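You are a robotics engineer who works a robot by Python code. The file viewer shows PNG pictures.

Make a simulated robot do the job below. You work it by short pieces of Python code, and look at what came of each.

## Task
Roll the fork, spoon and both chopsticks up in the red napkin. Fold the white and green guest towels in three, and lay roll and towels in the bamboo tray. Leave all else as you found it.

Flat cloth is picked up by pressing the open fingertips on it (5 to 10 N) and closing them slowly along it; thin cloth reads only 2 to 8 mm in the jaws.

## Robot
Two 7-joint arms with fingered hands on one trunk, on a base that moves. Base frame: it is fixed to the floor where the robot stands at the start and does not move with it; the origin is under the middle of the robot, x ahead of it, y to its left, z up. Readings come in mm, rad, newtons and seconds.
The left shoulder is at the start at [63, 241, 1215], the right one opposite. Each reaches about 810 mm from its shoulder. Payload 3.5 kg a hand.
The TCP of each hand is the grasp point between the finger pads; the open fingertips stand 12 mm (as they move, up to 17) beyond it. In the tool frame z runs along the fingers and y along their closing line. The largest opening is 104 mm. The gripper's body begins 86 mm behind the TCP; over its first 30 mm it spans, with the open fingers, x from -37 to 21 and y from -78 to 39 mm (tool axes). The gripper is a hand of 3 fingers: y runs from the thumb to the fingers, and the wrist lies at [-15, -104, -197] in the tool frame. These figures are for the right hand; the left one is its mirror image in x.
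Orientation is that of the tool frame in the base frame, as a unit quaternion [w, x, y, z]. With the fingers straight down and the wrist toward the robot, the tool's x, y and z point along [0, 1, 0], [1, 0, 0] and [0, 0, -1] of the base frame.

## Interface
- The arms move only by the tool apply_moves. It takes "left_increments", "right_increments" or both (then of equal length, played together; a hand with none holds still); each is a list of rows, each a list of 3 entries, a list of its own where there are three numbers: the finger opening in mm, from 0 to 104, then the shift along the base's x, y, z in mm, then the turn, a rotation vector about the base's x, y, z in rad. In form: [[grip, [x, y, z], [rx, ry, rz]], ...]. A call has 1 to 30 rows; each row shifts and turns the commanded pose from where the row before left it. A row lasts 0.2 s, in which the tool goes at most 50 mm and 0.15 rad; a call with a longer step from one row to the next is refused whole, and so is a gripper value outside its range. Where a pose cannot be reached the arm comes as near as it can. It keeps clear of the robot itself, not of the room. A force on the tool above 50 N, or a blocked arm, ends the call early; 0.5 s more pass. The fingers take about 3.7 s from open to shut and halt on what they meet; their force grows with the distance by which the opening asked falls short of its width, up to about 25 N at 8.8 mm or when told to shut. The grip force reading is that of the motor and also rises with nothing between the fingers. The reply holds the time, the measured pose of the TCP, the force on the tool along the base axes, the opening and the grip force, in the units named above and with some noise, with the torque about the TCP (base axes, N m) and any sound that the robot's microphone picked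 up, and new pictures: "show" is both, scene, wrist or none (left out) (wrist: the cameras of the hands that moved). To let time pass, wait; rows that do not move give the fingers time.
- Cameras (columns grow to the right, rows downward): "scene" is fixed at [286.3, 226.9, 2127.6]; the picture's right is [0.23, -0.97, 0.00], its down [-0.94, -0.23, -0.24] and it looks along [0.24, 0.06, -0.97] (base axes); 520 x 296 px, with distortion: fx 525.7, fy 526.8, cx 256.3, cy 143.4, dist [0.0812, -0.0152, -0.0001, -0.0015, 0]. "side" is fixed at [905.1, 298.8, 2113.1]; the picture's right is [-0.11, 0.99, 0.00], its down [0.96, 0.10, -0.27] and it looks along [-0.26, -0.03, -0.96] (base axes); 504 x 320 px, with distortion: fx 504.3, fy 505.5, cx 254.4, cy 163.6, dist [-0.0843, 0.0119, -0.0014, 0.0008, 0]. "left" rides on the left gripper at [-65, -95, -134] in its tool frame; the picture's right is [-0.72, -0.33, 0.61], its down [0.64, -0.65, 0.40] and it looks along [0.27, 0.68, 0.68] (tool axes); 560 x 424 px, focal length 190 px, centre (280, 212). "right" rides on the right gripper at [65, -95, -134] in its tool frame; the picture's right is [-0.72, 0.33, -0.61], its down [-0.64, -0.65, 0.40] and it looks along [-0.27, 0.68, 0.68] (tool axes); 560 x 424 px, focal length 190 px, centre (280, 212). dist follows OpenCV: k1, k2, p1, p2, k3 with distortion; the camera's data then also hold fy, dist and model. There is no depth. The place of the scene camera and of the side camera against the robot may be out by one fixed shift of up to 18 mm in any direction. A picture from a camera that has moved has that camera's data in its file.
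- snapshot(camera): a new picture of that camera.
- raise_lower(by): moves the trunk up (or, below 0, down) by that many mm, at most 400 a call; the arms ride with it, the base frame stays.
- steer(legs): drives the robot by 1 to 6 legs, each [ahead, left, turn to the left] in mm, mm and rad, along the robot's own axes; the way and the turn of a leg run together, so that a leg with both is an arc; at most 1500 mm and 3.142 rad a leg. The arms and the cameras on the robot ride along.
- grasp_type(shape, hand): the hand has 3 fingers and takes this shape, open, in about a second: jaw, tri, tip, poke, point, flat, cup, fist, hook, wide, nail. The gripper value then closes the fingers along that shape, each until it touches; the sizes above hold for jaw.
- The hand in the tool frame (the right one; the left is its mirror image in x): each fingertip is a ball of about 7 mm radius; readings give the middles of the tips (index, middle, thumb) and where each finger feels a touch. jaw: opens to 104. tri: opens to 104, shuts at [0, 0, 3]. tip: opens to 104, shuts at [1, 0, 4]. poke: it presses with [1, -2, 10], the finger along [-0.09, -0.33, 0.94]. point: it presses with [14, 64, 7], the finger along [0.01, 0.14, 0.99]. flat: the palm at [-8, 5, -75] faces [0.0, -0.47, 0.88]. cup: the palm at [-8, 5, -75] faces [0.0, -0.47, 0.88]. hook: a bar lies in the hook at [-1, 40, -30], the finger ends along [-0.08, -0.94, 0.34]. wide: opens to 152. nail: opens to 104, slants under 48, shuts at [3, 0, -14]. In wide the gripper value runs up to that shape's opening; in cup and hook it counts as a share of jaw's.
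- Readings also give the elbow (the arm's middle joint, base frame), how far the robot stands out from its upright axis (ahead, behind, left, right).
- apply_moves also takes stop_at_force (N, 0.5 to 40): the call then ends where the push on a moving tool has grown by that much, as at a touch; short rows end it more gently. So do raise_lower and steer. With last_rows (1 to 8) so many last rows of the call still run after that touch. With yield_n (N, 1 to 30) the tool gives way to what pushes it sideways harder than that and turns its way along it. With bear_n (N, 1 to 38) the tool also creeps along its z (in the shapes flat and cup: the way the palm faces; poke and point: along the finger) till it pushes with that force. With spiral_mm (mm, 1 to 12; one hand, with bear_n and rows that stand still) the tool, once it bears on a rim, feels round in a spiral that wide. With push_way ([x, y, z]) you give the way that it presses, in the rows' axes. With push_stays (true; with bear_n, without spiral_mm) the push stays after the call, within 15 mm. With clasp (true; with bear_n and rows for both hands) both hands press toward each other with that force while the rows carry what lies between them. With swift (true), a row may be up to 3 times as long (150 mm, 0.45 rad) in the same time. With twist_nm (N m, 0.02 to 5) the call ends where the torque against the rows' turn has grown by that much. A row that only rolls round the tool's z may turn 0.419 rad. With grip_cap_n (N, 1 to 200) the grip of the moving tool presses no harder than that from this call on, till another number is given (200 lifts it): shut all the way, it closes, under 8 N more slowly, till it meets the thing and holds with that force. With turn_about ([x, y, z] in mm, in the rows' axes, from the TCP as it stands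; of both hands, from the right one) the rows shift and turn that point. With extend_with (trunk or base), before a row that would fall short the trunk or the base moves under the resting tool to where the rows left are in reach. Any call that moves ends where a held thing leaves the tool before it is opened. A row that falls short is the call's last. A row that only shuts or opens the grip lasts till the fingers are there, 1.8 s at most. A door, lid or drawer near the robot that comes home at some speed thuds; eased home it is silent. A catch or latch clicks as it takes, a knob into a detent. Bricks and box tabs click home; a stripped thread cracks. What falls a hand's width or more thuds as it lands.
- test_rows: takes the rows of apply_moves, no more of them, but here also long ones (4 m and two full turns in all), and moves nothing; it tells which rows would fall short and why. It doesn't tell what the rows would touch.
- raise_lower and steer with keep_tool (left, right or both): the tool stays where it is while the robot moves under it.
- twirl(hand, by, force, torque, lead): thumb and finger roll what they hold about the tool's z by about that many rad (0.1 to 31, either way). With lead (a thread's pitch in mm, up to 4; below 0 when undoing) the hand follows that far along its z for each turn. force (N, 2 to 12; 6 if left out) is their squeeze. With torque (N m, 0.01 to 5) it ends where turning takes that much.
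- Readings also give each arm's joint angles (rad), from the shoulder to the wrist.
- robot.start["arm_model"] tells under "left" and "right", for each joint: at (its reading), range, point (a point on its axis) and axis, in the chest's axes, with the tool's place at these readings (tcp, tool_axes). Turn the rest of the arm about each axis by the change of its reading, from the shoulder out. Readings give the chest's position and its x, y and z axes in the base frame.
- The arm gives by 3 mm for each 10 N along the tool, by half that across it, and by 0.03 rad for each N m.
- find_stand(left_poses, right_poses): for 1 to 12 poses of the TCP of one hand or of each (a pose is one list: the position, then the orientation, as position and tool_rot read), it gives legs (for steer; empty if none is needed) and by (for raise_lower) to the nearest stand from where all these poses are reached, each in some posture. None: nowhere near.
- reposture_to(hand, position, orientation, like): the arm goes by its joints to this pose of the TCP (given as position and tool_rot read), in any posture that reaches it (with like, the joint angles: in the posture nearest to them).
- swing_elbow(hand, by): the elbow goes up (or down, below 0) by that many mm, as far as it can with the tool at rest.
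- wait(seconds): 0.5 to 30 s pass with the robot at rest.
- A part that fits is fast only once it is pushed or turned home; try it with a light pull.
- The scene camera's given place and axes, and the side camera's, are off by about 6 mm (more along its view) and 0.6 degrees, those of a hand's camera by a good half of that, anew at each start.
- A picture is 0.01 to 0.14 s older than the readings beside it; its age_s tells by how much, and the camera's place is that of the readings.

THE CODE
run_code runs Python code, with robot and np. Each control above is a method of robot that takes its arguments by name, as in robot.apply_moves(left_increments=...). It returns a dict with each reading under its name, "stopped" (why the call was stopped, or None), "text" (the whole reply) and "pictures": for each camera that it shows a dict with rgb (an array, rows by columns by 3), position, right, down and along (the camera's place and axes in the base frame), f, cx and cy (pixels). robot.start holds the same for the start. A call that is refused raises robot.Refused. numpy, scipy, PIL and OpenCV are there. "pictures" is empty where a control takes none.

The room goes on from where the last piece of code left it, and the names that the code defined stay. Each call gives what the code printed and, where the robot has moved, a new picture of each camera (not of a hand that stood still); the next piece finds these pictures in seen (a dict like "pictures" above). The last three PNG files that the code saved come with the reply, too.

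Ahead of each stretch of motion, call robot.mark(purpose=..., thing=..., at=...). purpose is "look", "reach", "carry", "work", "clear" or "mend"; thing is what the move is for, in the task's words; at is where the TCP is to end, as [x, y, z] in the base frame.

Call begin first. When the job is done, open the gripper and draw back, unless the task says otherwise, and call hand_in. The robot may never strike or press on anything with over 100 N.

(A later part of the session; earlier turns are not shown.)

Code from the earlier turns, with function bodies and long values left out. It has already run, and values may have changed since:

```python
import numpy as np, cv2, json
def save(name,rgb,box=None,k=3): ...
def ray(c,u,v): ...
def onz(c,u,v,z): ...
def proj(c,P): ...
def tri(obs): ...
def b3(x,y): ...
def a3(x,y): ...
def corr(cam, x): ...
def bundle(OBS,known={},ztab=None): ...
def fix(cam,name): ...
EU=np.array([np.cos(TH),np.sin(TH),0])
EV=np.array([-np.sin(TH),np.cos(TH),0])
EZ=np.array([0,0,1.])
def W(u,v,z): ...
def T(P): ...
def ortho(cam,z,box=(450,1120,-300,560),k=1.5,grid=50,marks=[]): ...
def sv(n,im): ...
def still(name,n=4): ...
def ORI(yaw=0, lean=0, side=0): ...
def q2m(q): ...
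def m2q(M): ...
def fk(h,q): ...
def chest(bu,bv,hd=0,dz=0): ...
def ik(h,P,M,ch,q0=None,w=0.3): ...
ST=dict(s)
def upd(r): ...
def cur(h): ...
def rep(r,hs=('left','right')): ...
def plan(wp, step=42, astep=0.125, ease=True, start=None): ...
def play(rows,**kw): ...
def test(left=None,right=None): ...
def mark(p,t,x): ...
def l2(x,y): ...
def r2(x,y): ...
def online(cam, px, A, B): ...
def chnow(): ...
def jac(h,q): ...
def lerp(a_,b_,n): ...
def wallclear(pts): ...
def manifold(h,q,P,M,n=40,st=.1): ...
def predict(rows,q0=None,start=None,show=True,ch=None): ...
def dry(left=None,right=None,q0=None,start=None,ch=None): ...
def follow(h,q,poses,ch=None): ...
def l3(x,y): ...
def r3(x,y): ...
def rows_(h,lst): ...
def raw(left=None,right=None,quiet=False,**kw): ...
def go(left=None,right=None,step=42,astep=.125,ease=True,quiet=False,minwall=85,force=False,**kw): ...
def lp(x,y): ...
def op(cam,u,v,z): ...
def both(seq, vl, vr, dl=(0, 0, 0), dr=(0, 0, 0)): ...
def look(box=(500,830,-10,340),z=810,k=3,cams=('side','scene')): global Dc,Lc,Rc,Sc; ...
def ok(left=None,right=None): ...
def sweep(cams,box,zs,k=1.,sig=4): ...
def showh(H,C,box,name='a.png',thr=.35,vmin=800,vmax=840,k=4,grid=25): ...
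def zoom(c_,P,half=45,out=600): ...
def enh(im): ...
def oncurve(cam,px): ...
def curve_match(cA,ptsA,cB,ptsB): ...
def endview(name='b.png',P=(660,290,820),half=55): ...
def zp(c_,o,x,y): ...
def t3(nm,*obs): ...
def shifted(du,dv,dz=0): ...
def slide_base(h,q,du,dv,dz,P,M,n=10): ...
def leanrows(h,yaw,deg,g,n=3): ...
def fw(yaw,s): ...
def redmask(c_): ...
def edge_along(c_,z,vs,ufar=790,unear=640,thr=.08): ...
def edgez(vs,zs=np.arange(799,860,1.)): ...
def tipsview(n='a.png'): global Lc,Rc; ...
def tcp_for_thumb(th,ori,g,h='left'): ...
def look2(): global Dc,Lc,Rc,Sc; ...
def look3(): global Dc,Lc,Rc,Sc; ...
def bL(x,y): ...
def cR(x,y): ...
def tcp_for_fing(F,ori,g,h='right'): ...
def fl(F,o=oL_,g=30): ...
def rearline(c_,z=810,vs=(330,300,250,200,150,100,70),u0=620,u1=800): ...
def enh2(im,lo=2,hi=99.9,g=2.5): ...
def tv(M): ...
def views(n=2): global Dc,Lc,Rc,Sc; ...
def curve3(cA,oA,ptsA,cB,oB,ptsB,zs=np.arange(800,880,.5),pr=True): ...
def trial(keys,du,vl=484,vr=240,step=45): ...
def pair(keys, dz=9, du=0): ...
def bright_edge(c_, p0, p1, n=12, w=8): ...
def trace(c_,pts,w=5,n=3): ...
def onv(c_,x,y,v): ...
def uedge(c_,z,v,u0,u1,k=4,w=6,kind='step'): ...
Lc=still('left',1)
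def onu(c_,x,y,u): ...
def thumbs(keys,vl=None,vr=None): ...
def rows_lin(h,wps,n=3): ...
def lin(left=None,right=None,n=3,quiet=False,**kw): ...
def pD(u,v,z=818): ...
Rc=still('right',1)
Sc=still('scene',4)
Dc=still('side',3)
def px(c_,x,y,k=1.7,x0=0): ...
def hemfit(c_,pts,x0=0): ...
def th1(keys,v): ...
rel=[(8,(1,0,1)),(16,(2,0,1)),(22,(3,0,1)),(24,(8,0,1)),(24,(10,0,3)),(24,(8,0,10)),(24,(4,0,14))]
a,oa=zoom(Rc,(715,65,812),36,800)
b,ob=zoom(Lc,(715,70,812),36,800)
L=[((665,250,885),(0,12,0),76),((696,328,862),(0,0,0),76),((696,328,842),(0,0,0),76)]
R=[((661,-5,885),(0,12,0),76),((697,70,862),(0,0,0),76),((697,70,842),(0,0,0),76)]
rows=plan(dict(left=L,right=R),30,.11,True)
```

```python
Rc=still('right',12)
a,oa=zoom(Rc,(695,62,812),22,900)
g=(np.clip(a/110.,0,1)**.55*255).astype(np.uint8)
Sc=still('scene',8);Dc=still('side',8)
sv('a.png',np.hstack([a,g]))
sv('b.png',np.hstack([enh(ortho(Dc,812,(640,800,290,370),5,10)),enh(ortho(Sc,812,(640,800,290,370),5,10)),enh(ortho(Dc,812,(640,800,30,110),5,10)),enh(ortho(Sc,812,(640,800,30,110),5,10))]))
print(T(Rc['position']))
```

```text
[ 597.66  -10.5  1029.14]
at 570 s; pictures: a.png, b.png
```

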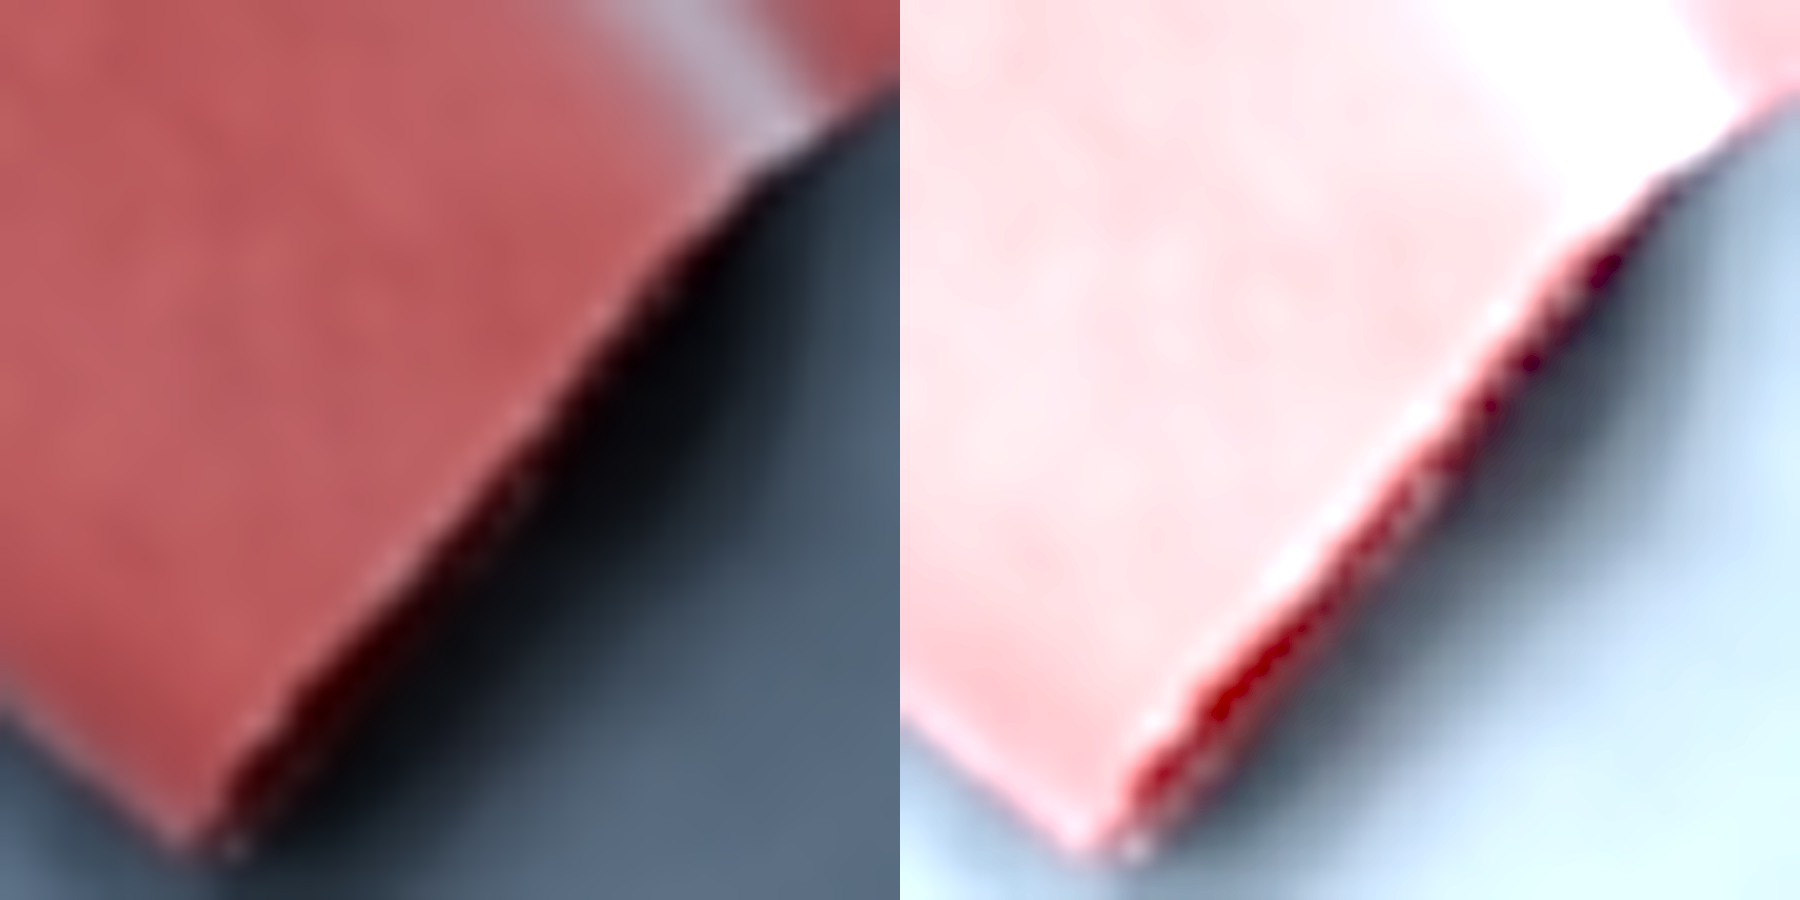

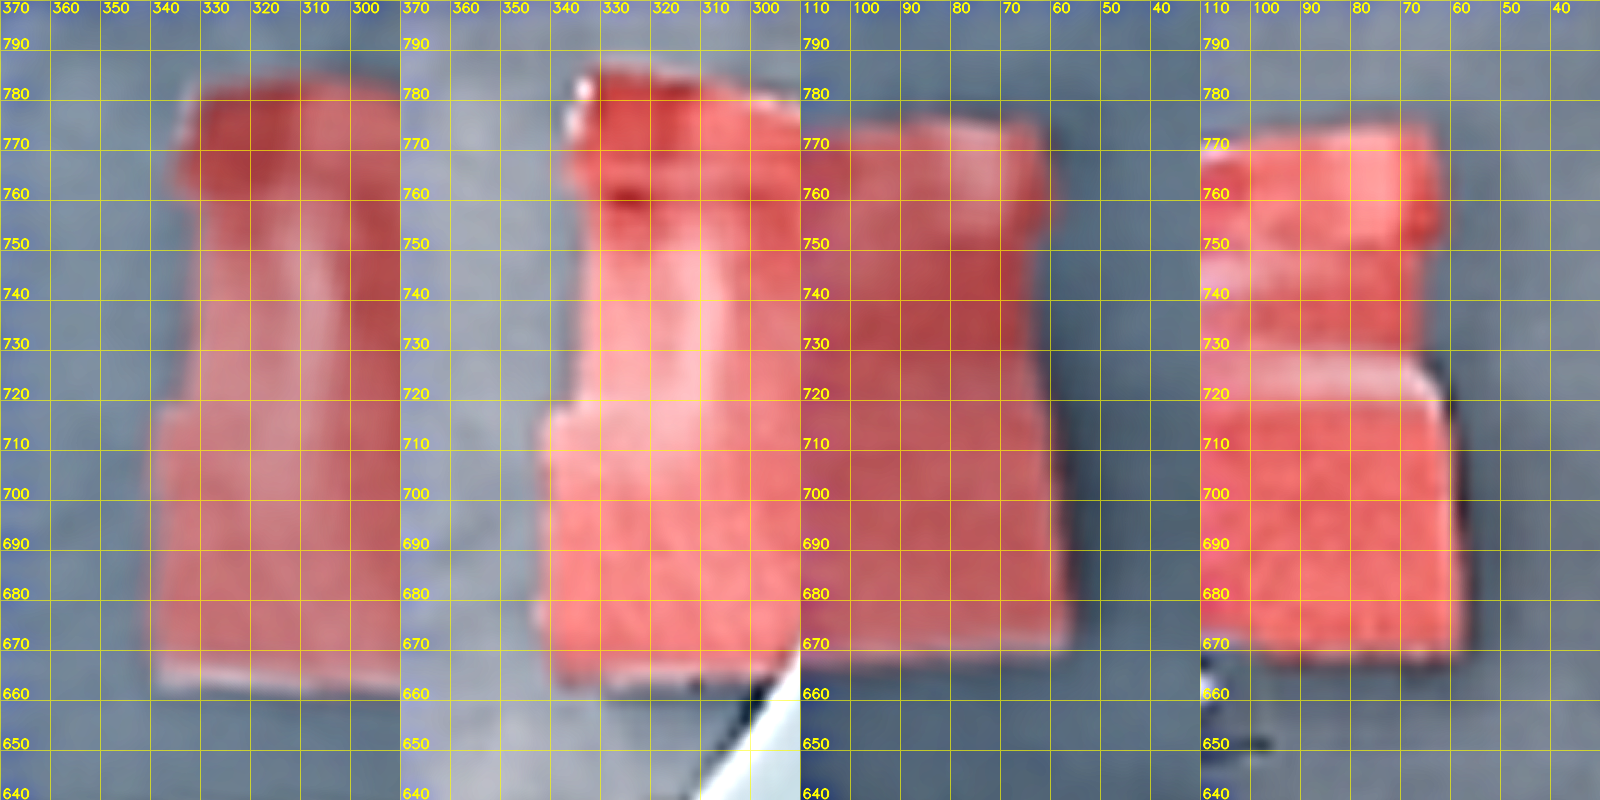

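```python
L=[((663,250,882),(0,12,0),72),((692,326,860),(0,0,0),72),((692,326,828),(0,0,0),72)]
R=[((661,-5,882),(0,12,0),72),((697.5,72,860),(0,0,0),72),((697.5,72,828),(0,0,0),72)]
rows=plan(dict(left=L+[((692,326,812),None,None)],right=R+[((697.5,72,812),None,None)]),30,.11,True);predict(rows);t_=robot.test_rows(**rows)['text'];print(t_)
if 'every row is in reach' in t_:
    mark('reach','red napkin roll',(692,326,814.5))
    r=go(left=L,right=R,step=26,astep=.11)
    views(3)
    a,oa=zoom(Rc,(700,85,812),80,850);b,ob=zoom(Lc,(695,312,812),80,850)
    sv('a.png',np.hstack([enh(b),enh(a)]))
```

```text
pred left wall 447 err 0.2 minelbz 1110 minwrz 1009 lim j1 0.43 elb [ 344.  437. 1110.] q [ 0.91  0.33 -1.11  0.86  0.51 -0.71  0.71]
  pred right wall 118 err 0.1 minelbz 1092 minwrz 1009 lim j1 0.22 elb [ 359.  -46. 1123.] q [ 0.94 -0.18 -0.7   0.41  0.02 -0.7   0.72]
every row is in reach
left fingertips at the last pose, as now bent (base frame): [[618.0, 475.0, 808.0], [614.0, 492.0, 808.0], [579.0, 472.0, 809.0]]
right fingertips at the last pose, as now bent (base frame): [[679.0, 241.0, 808.0], [683.0, 224.0, 808.0], [643.0, 226.0, 809.0]]
  pred left wall 447 err 0.2 minelbz 1113 minwrz 1025 lim j1 0.43 elb [ 344.  447. 1113.] q [ 0.92  0.36 -1.11  0.94  0.51 -0.77  0.72]
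  pred right wall 118 err 0.0 minelbz 1091 minwrz 1025 lim j1 0.27 elb [ 354.  -60. 1111.] q [ 0.9  -0.13 -0.7   0.58  0.02 -0.81  0.7 ]
t 572.1 stopped None
  left [691.4 326.2 827.7] ypr [0.1 0.5 0.2] F [0.1 1.2 1.3] gap 72.8 gf 0.0 elb [ 345.  446. 1114.] tips [[-5.6, 43.0, 3.8], [10.9, 43.0, 4.0], [-0.3, -43.6, 3.4]]
  right [696.9  71.9 828.1] ypr [ 0.   0.4 -0.3] F [-1.1 -0.4  0.1] gap 69.2 gf 0.1 elb [ 361.  -68. 1118.] tips [[5.6, 42.8, 4.3], [-10.6, 43.1, 4.4], [-0.1, -43.9, 2.5]]
  | left joints allow a turn about the tool's z of: [0.349, -0.873]
  | right joints allow a turn about the tool's z of: [0.175, -0.524]
  | stops so far: 1
at 572 s; pictures: scene, right, left, side, a.png
```

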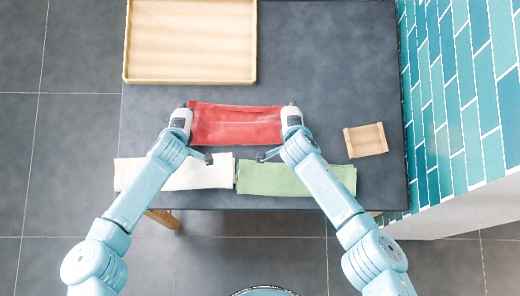

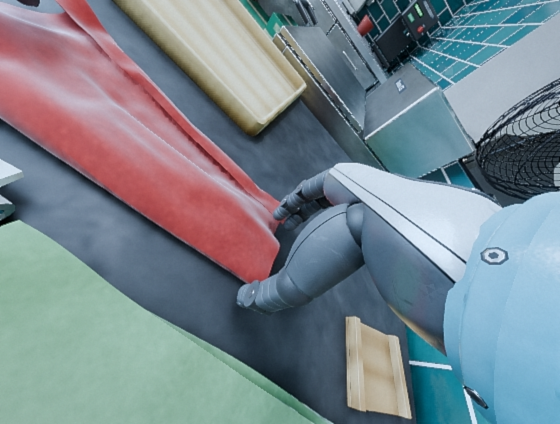

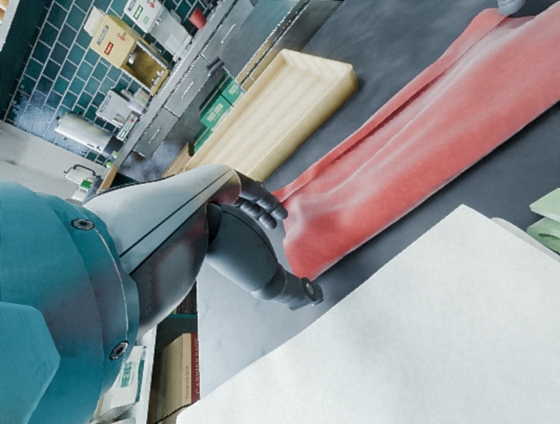

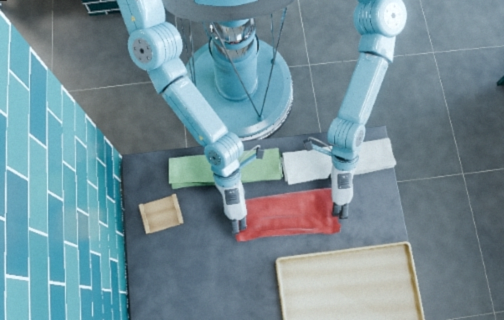

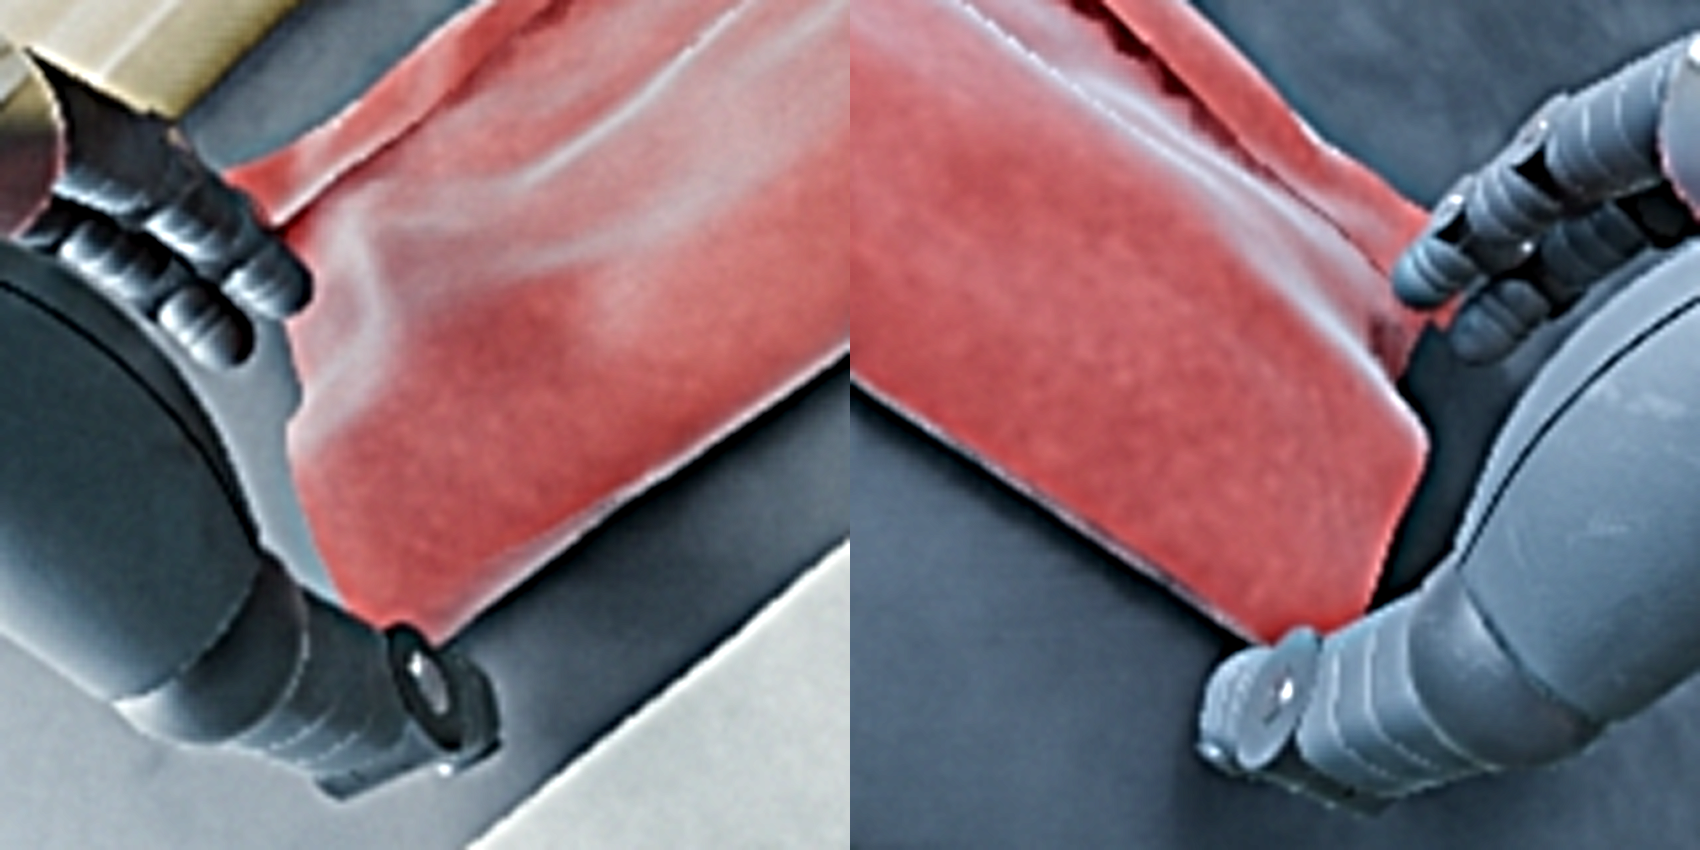

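```python
r=go(left=[((692,326,815),(0,0,0),72)],right=[((697.5,72,815),(0,0,0),72)],step=7,quiet=True)
seq=[72,72,66,60,54,48,42,36]
r=raw(left=[(g,(0,0,0)) for g in seq],right=[(g,(0,0,0)) for g in seq],bear_n=2.5,grip_cap_n=10)
views(3)
a,oa=zoom(Rc,(700,85,812),70,850);b,ob=zoom(Lc,(695,312,812),70,850)
sv('a.png',np.hstack([enh(b),enh(a)]))
sv('b.png',np.hstack([enh(ortho(Dc,815,(620,820,20,380),2.5,25)),enh(ortho(Sc,815,(620,820,20,380),2.5,25))]))
```

```text
t 578.1 stopped None
  left [691.5 325.9 813.1] ypr [ 0.1 -0.2 -0.3] F [-0.4  1.   2.2] gap 35.3 gf 0.1 elb [ 344.  438. 1110.] tips [[-5.2, 25.6, 4.0], [11.1, 25.7, 4.3], [0.1, -24.4, 3.0]]
  right [698.   72.3 812.4] ypr [ 0.  -0.2  0.3] F [-0.4 -0.4  4. ] gap 35.1 gf 0.0 elb [ 365.  -53. 1129.] tips [[6.2, 24.7, 5.1], [-11.0, 24.2, 4.0], [-0.6, -26.2, 3.4]]
  | left_mean force: [-0.35, 1.17, 1.97]
  | right_mean force: [-0.59, -0.42, 2.3]
  | right_touch: [-, -, [3.9, -29.7, 12.1]]
  | left joints allow a turn about the tool's z of: [0.349, -0.873]
  | right joints allow a turn about the tool's z of: [0.0, -0.349]
  | stops so far: 1
at 578 s; pictures: scene, right, left, side, a.png, b.png
```

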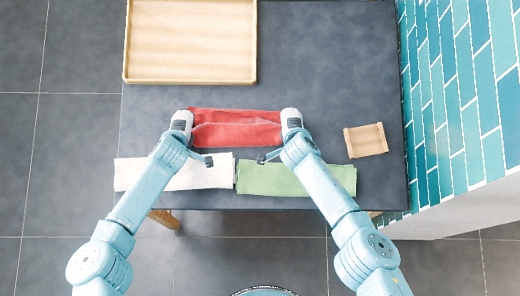

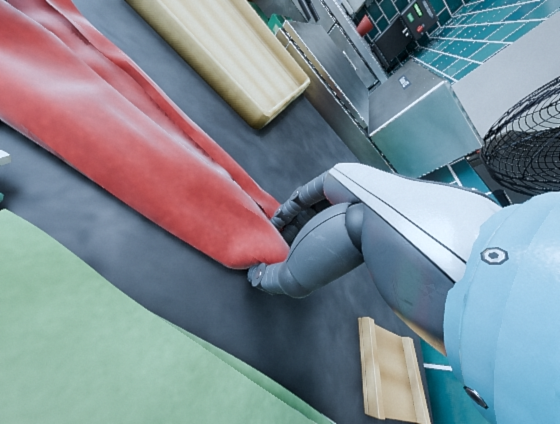

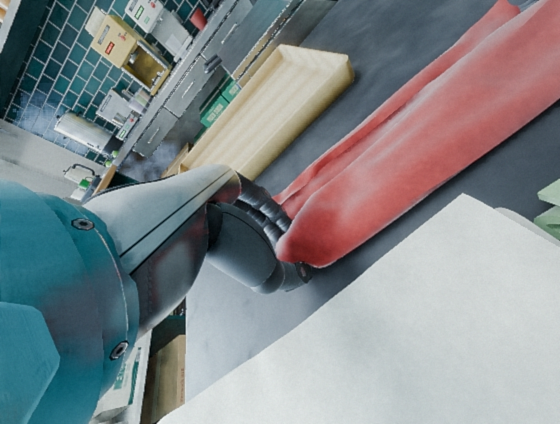

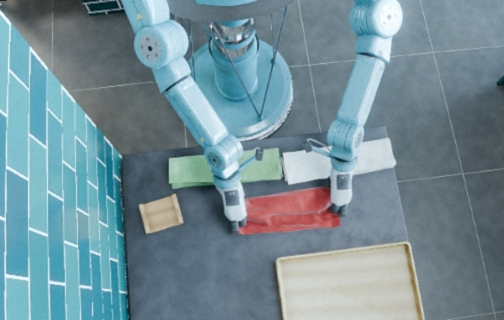

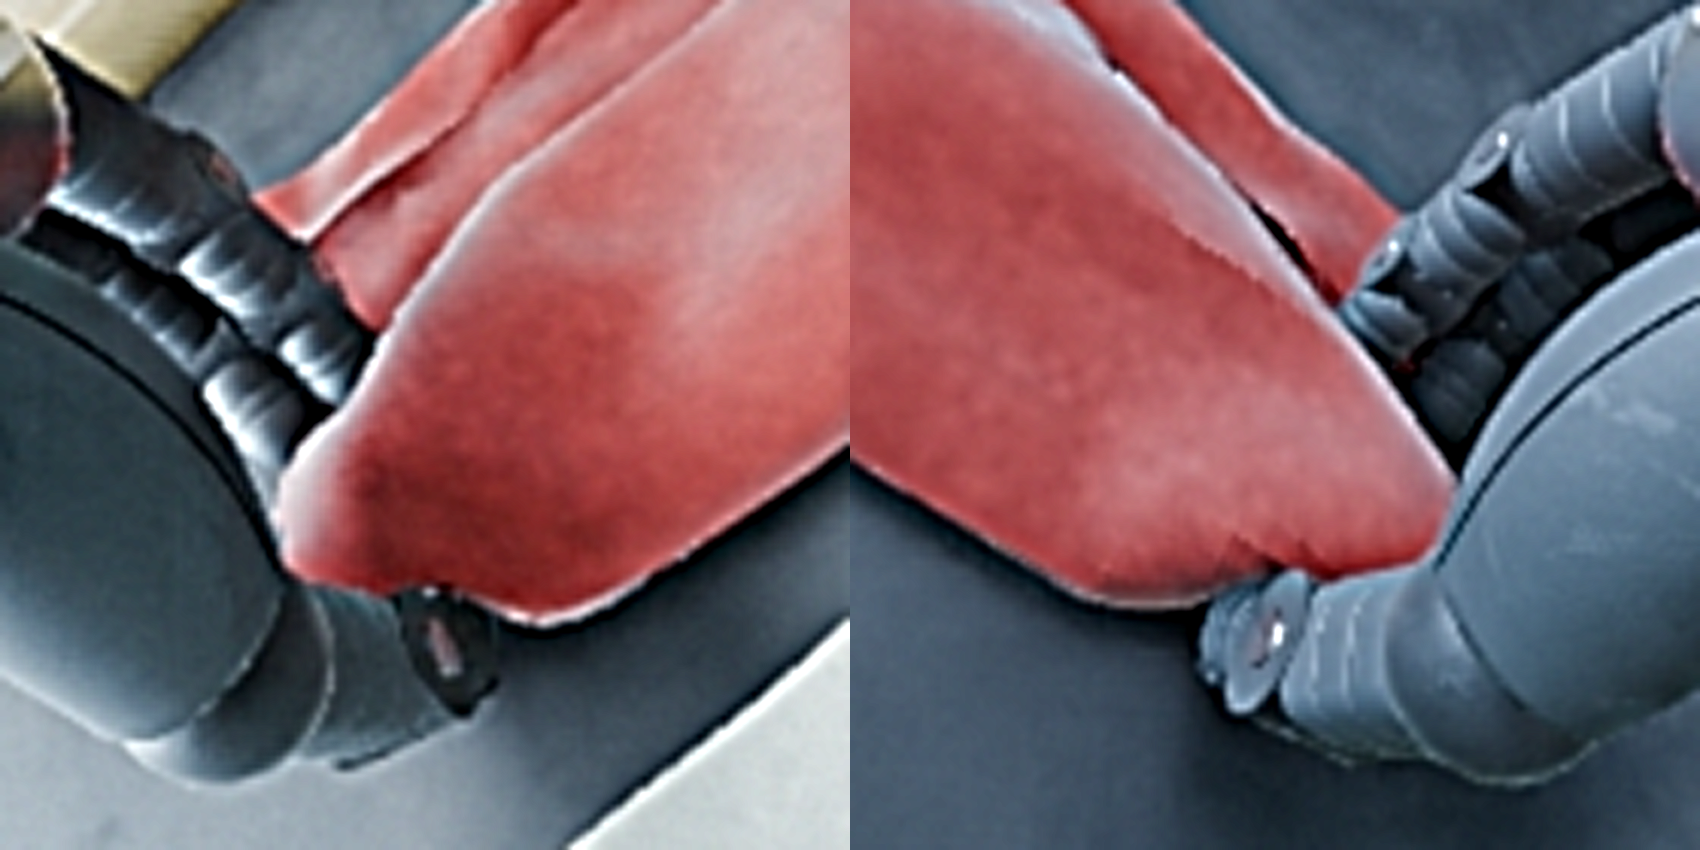

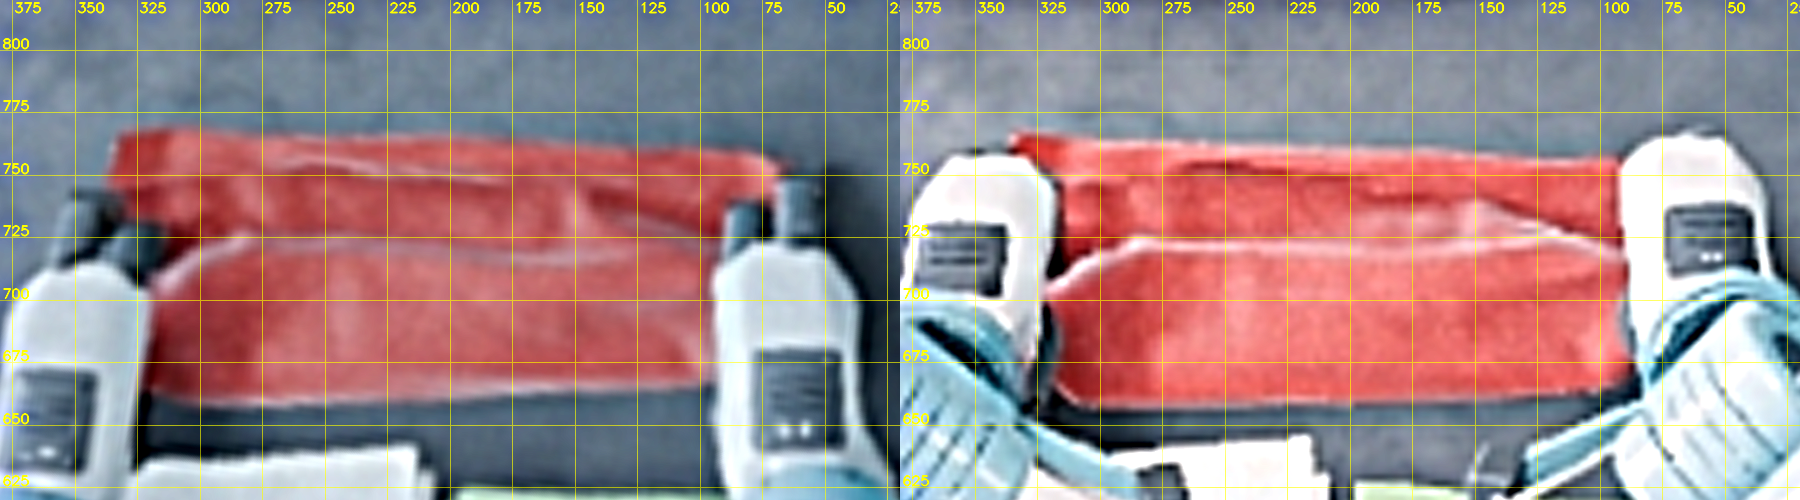

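```python
seq=[(30,(0,0,.5)),(24,(0,0,0)),(18,(0,0,0)),(12,(0,0,0)),(6,(0,0,0)),(0,(0,0,0)),(0,(0,0,0)),(0,(0,0,0))]
r=raw(left=seq,right=seq,grip_cap_n=10)
views(3)
a,oa=zoom(Rc,(700,85,812),60,850);b,ob=zoom(Lc,(695,312,812),60,850)
sv('a.png',np.hstack([enh(b),enh(a)]))
sv('b.png',np.hstack([enh(ortho(Dc,815,(620,820,20,380),2.5,25)),enh(ortho(Sc,815,(620,820,20,380),2.5,25))]))
```

```text
t 580.5 stopped None
  left [692.6 325.9 813.3] ypr [ 0.1 -0.1 -0.3] F [-0.2  0.7  1.8] gap 11.2 gf 10.3 elb [ 344.  438. 1110.] tips [[-6.1, 9.3, 3.2], [10.5, 8.3, 1.9], [-1.3, -6.0, -0.1]]
  right [698.   71.5 811.7] ypr [ 0.  -0.1  0.2] F [-1.   0.3  0.8] gap 9.5 gf 10.1 elb [ 365.  -53. 1128.] tips [[6.4, 8.8, 2.5], [-11.3, 9.0, 2.6], [0.6, -6.3, 0.7]]
  | left_mean force: [0.11, 0.38, 1.27]
  | right_mean force: [-0.63, -0.14, 0.34]
  | left joints allow a turn about the tool's z of: [0.349, -0.873]
  | right joints allow a turn about the tool's z of: [0.0, -0.349]
  | stops so far: 1
at 581 s; pictures: scene, right, left, side, a.png, b.png
```

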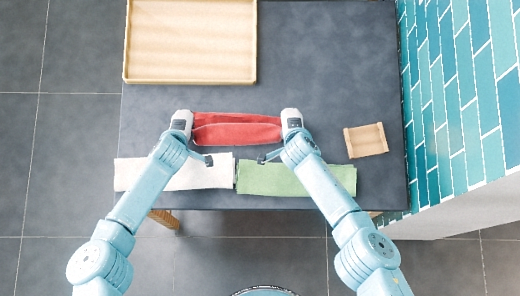

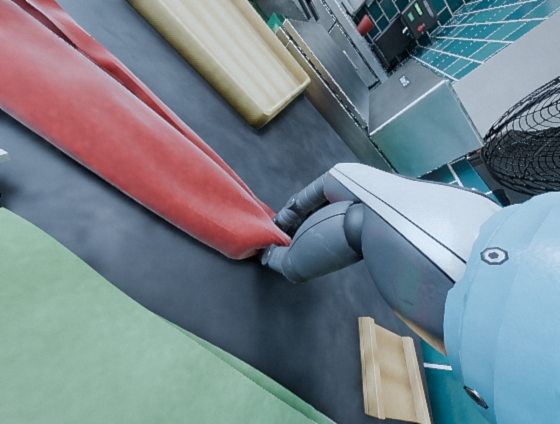

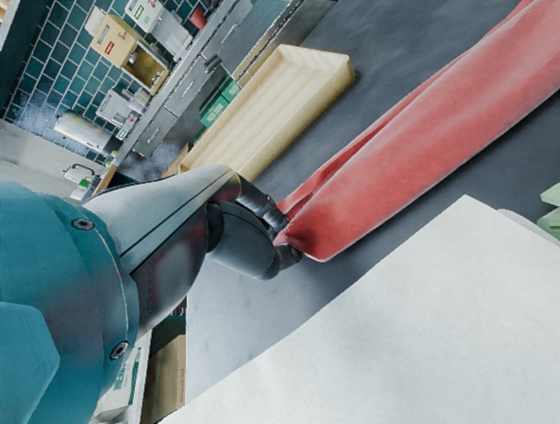

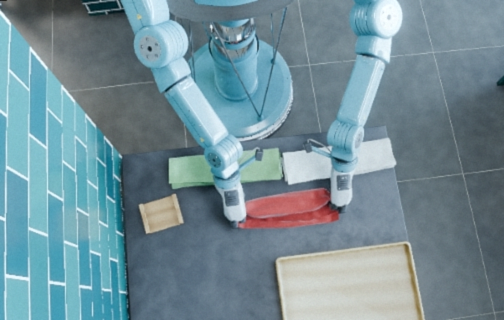

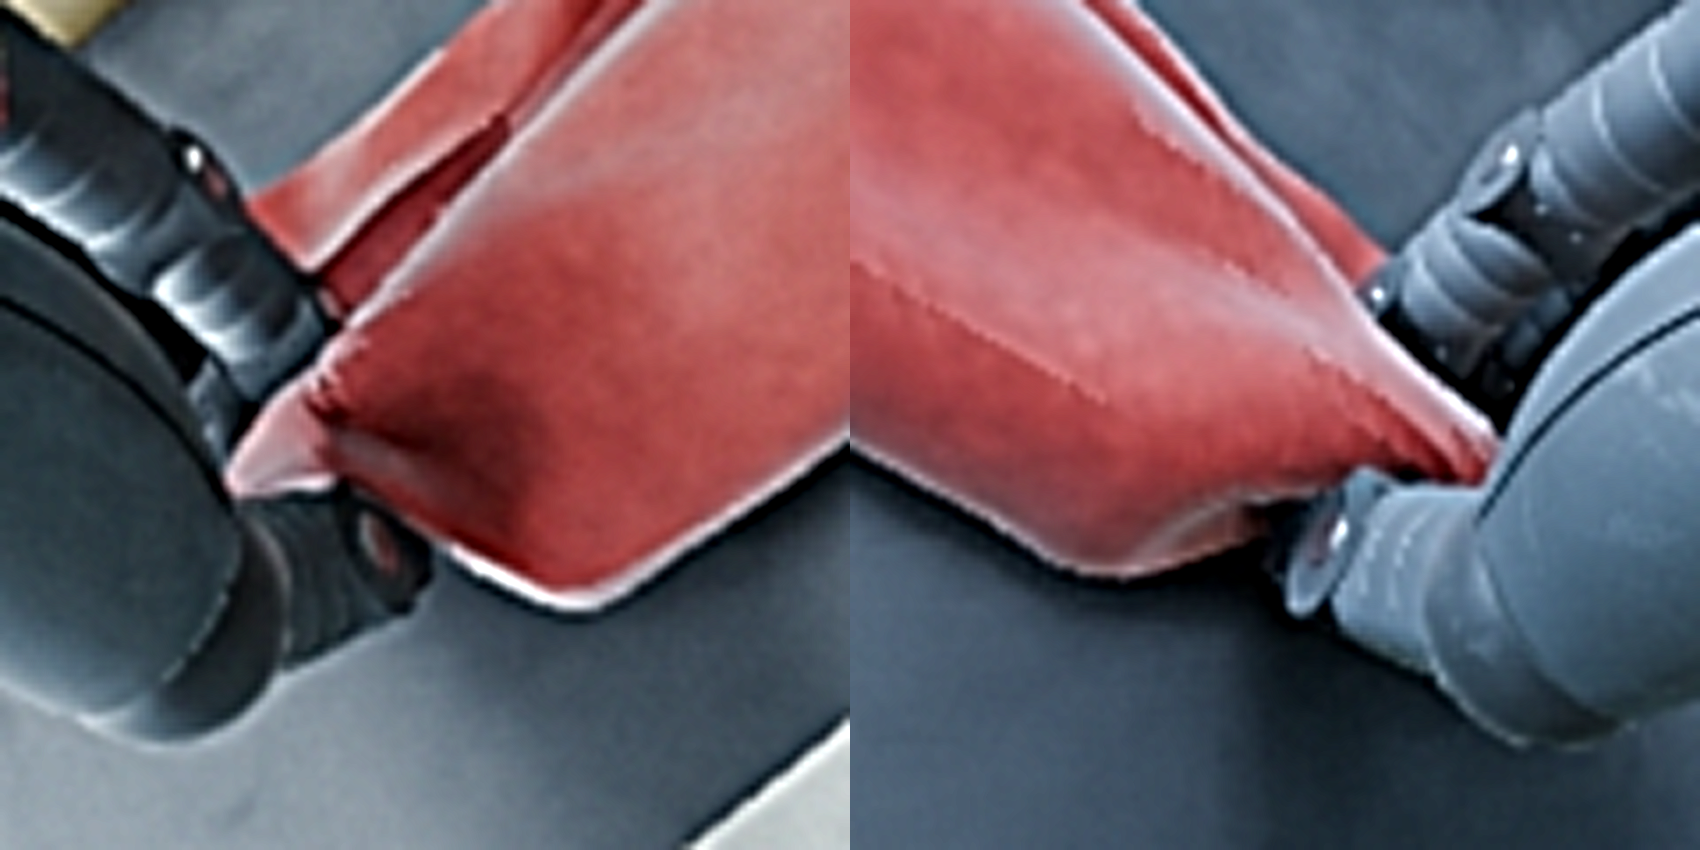

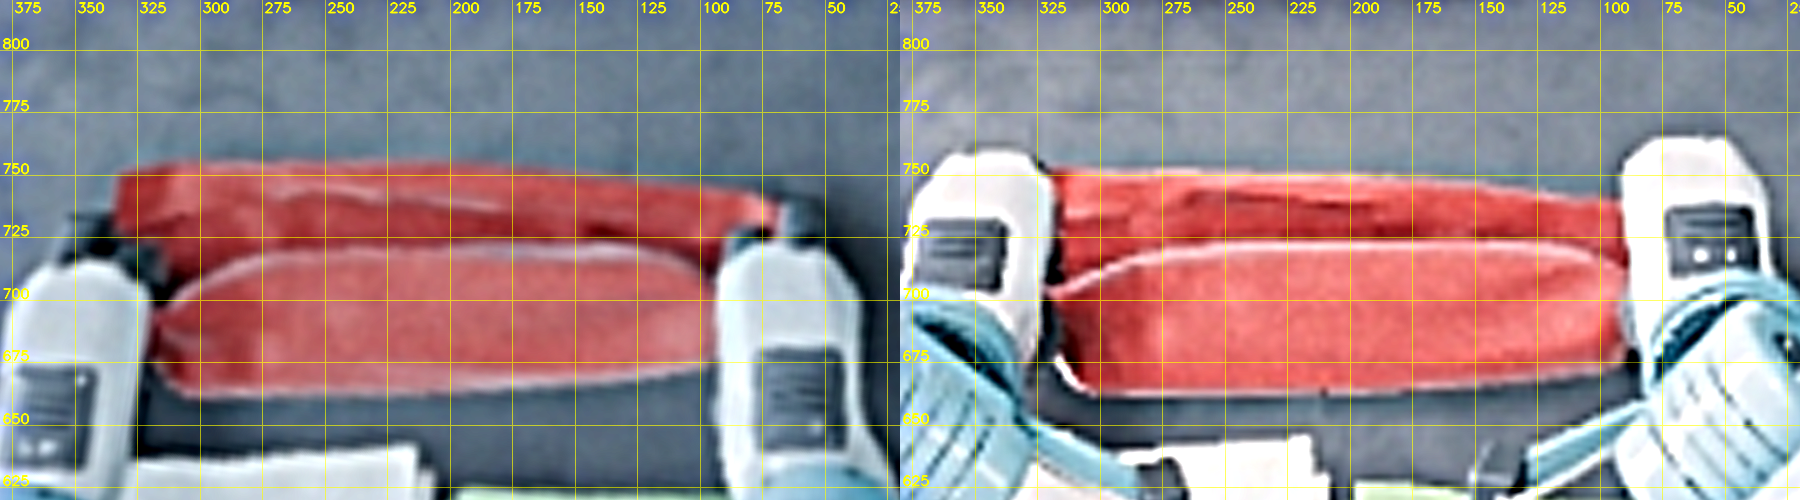

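```python
mark('carry','red napkin roll',(693,324,850))
r=go(left=[((693,324,850),(0,0,0),0)],right=[((696,73.5,850),(0,0,0),0)],step=7)
r=upd(robot.wait(seconds=.5));rep(r)
views(3)
sv('a.png',np.hstack([cv2.resize(Lc['rgb'],None,fx=1.7,fy=1.7,interpolation=cv2.INTER_CUBIC),cv2.resize(Rc['rgb'],None,fx=1.7,fy=1.7,interpolation=cv2.INTER_CUBIC)]))
sv('b.png',np.hstack([enh(ortho(Dc,830,(620,820,20,380),2.5,25)),enh(ortho(Sc,830,(620,820,20,380),2.5,25))]))
```

```text
pred left wall 577 err 0.1 minelbz 1111 minwrz 1014 lim j1 0.74 elb [ 345.  456. 1119.] q [ 0.94  0.39 -1.1   1.03  0.52 -0.84  0.73]
  pred right wall 192 err 0.2 minelbz 1119 minwrz 1013 lim j1 0.29 elb [ 366.  -90. 1120.] q [ 0.97 -0.01 -1.05  0.75  0.28 -0.91  0.87]
t 582.8 stopped None
  left [692.9 324.2 849.1] ypr [ 0.2 -0.2  0.1] F [-0.7  0.8 -0.1] gap 6.3 gf 9.8 elb [ 344.  455. 1118.] tips [[-6.1, 9.3, 3.2], [10.6, 6.5, 2.2], [-1.6, -5.7, 1.3]]
  right [696.7  74.2 849.7] ypr [ 0.  -0.2  0.1] F [-0.8 -0.  -1.1] gap 6.1 gf 10.1 elb [ 374.  -97. 1131.] tips [[6.4, 7.3, 2.6], [-10.7, 6.7, 2.0], [-0.2, -5.9, 0.6]]
  | left joints allow a turn about the tool's z of: [0.524, -1.047]
  | right joints allow a turn about the tool's z of: [0.349, -0.524]
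  | stops so far: 1
t 583.4 stopped None
  left [693.  324.2 849.7] ypr [ 0.2 -0.2  0.1] F [-0.   0.8  0.2] gap 2.5 gf 10.2 elb [ 344.  456. 1119.] tips [[-6.0, 8.8, 4.3], [11.2, 5.7, 2.7], [-0.8, -5.8, 2.6]]
  right [696.6  74.2 849.5] ypr [ 0.  -0.1  0.2] F [-0.8 -0.1 -1.3] gap 6.1 gf 9.6 elb [ 374.  -97. 1131.] tips [[6.4, 7.3, 2.6], [-10.7, 6.7, 2.0], [-0.2, -5.9, 0.6]]
  | left_mean force: [-0.51, 0.56, 0.12]
  | right_mean force: [-0.81, -0.07, -0.96]
  | stops so far: 1
at 584 s; pictures: scene, right, left, side, a.png, b.png
```

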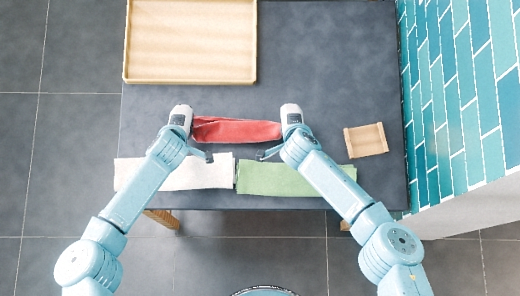

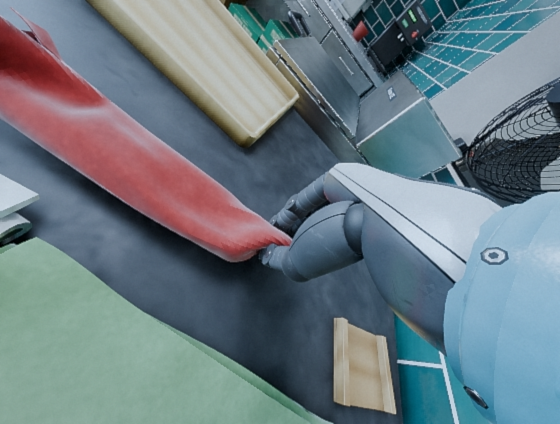

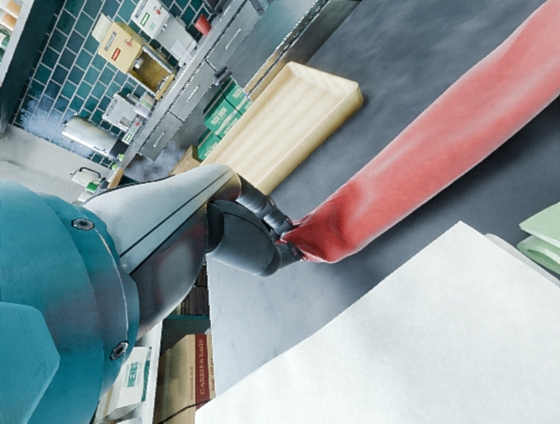

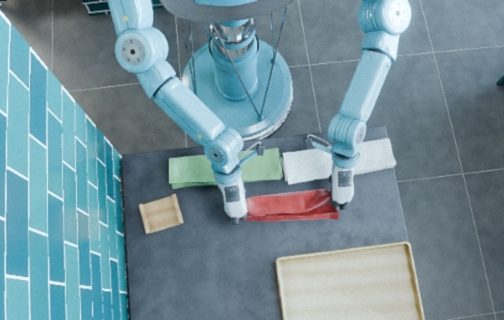

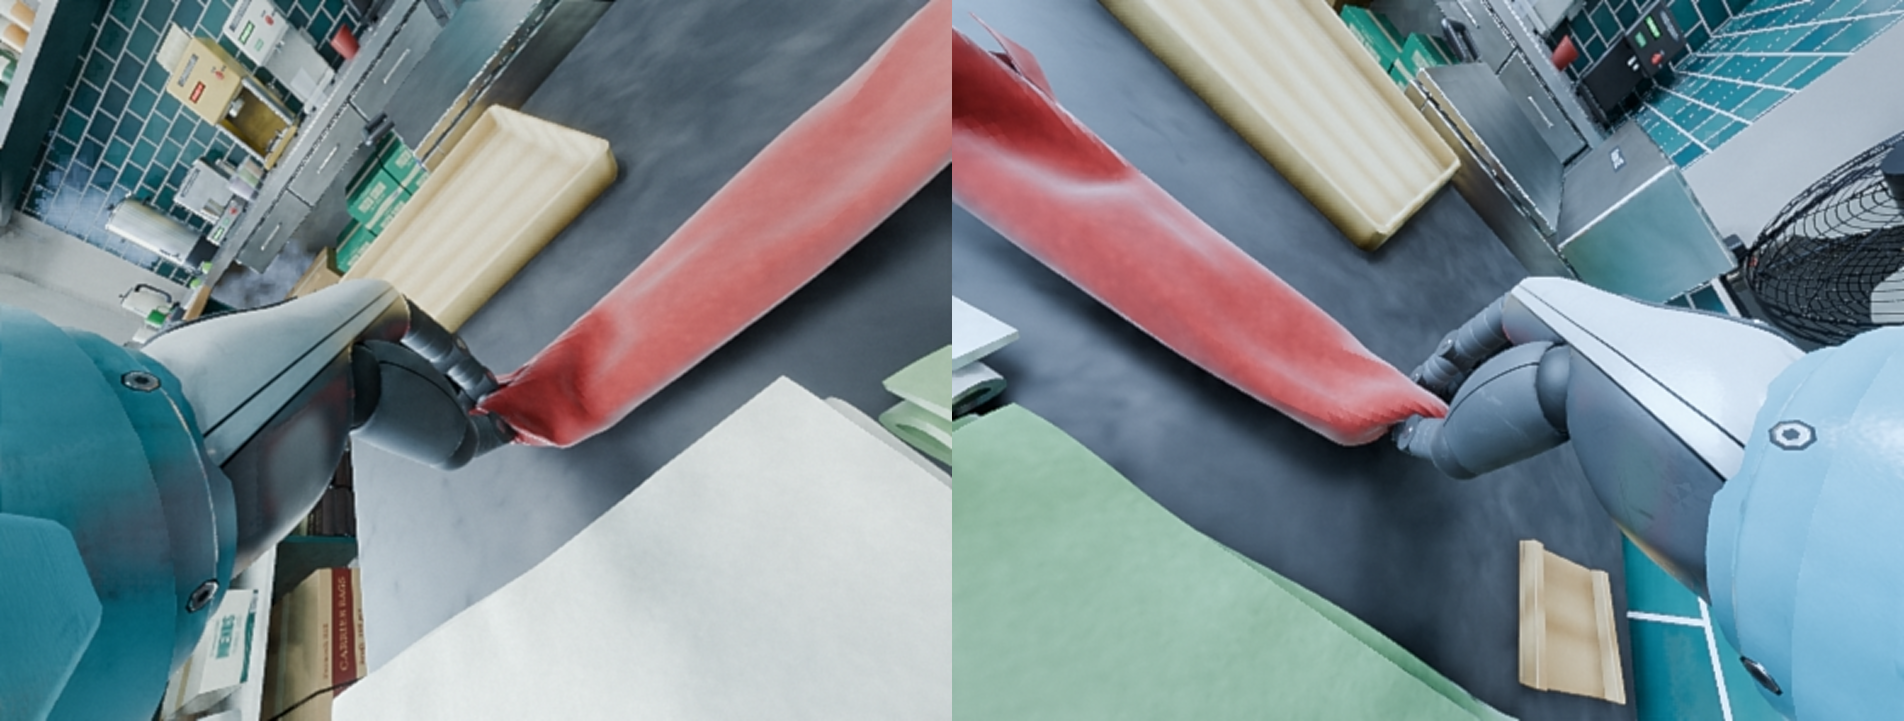

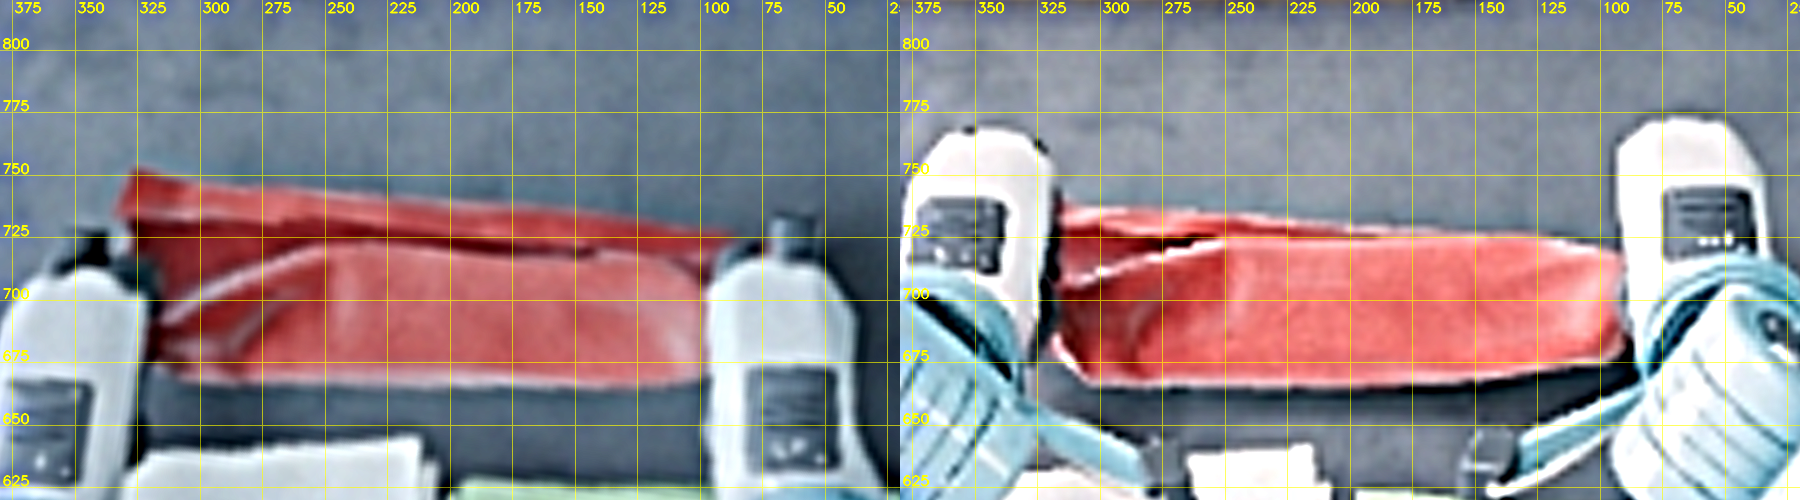

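```python
views(5)
a,oa=zoom(Lc,(690,300,835),45,850);b,ob=zoom(Rc,(690,100,835),45,850)
sv('a.png',np.hstack([enh(a),enh(b)]))
def orthoU(cam,u,box=(40,360,790,880),k=4):
    v0,v1,z0,z1=box
    vs=v1-(np.arange(int((v1-v0)*k))+.5)/k;zs=z1-(np.arange(int((z1-z0)*k))+.5)/k
    Zz,V=np.meshgrid(zs,vs,indexing='ij');P=u*EU+V[...,None]*EV+Zz[...,None]*EZ
    q=proj(cam,P).astype(np.float32);im=cv2.remap(cam['rgb'],q[...,0],q[...,1],cv2.INTER_CUBIC).copy()
    for z in range(int(np.ceil(z0/10))*10,int(z1),10):
        y=int((z1-z)*k);cv2.line(im,(0,y),(im.shape[1],y),(255,255,0),1);cv2.putText(im,str(z),(2,y-2),0,.45,(255,255,0),1,cv2.LINE_AA)
    for v in range(int(np.ceil(v0/50))*50,int(v1),50):
        x=int((v1-v)*k);cv2.line(im,(x,0),(x,im.shape[0]),(255,255,0),1);cv2.putText(im,str(v),(x+2,12),0,.45,(255,255,0),1,cv2.LINE_AA)
    return im
sv('b.png',np.vstack([orthoU(Lc,668),orthoU(Rc,668)]))
print([ (v,uedge(Dc,825,v,650,680),uedge(Sc,825,v,650,680)) for v in(290,250,200,150,110)])
sv('c.png',enh(ortho(Dc,830,(640,780,40,360),5,25)))
```

```text
[(290, np.float64(664.6), np.float64(666.4)), (250, np.float64(664.9), np.float64(666.4)), (200, np.float64(664.1), np.float64(666.1)), (150, np.float64(663.9), np.float64(669.1)), (110, np.float64(665.6), np.float64(656.6))]
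at 584 s; pictures: a.png, b.png, c.png
```

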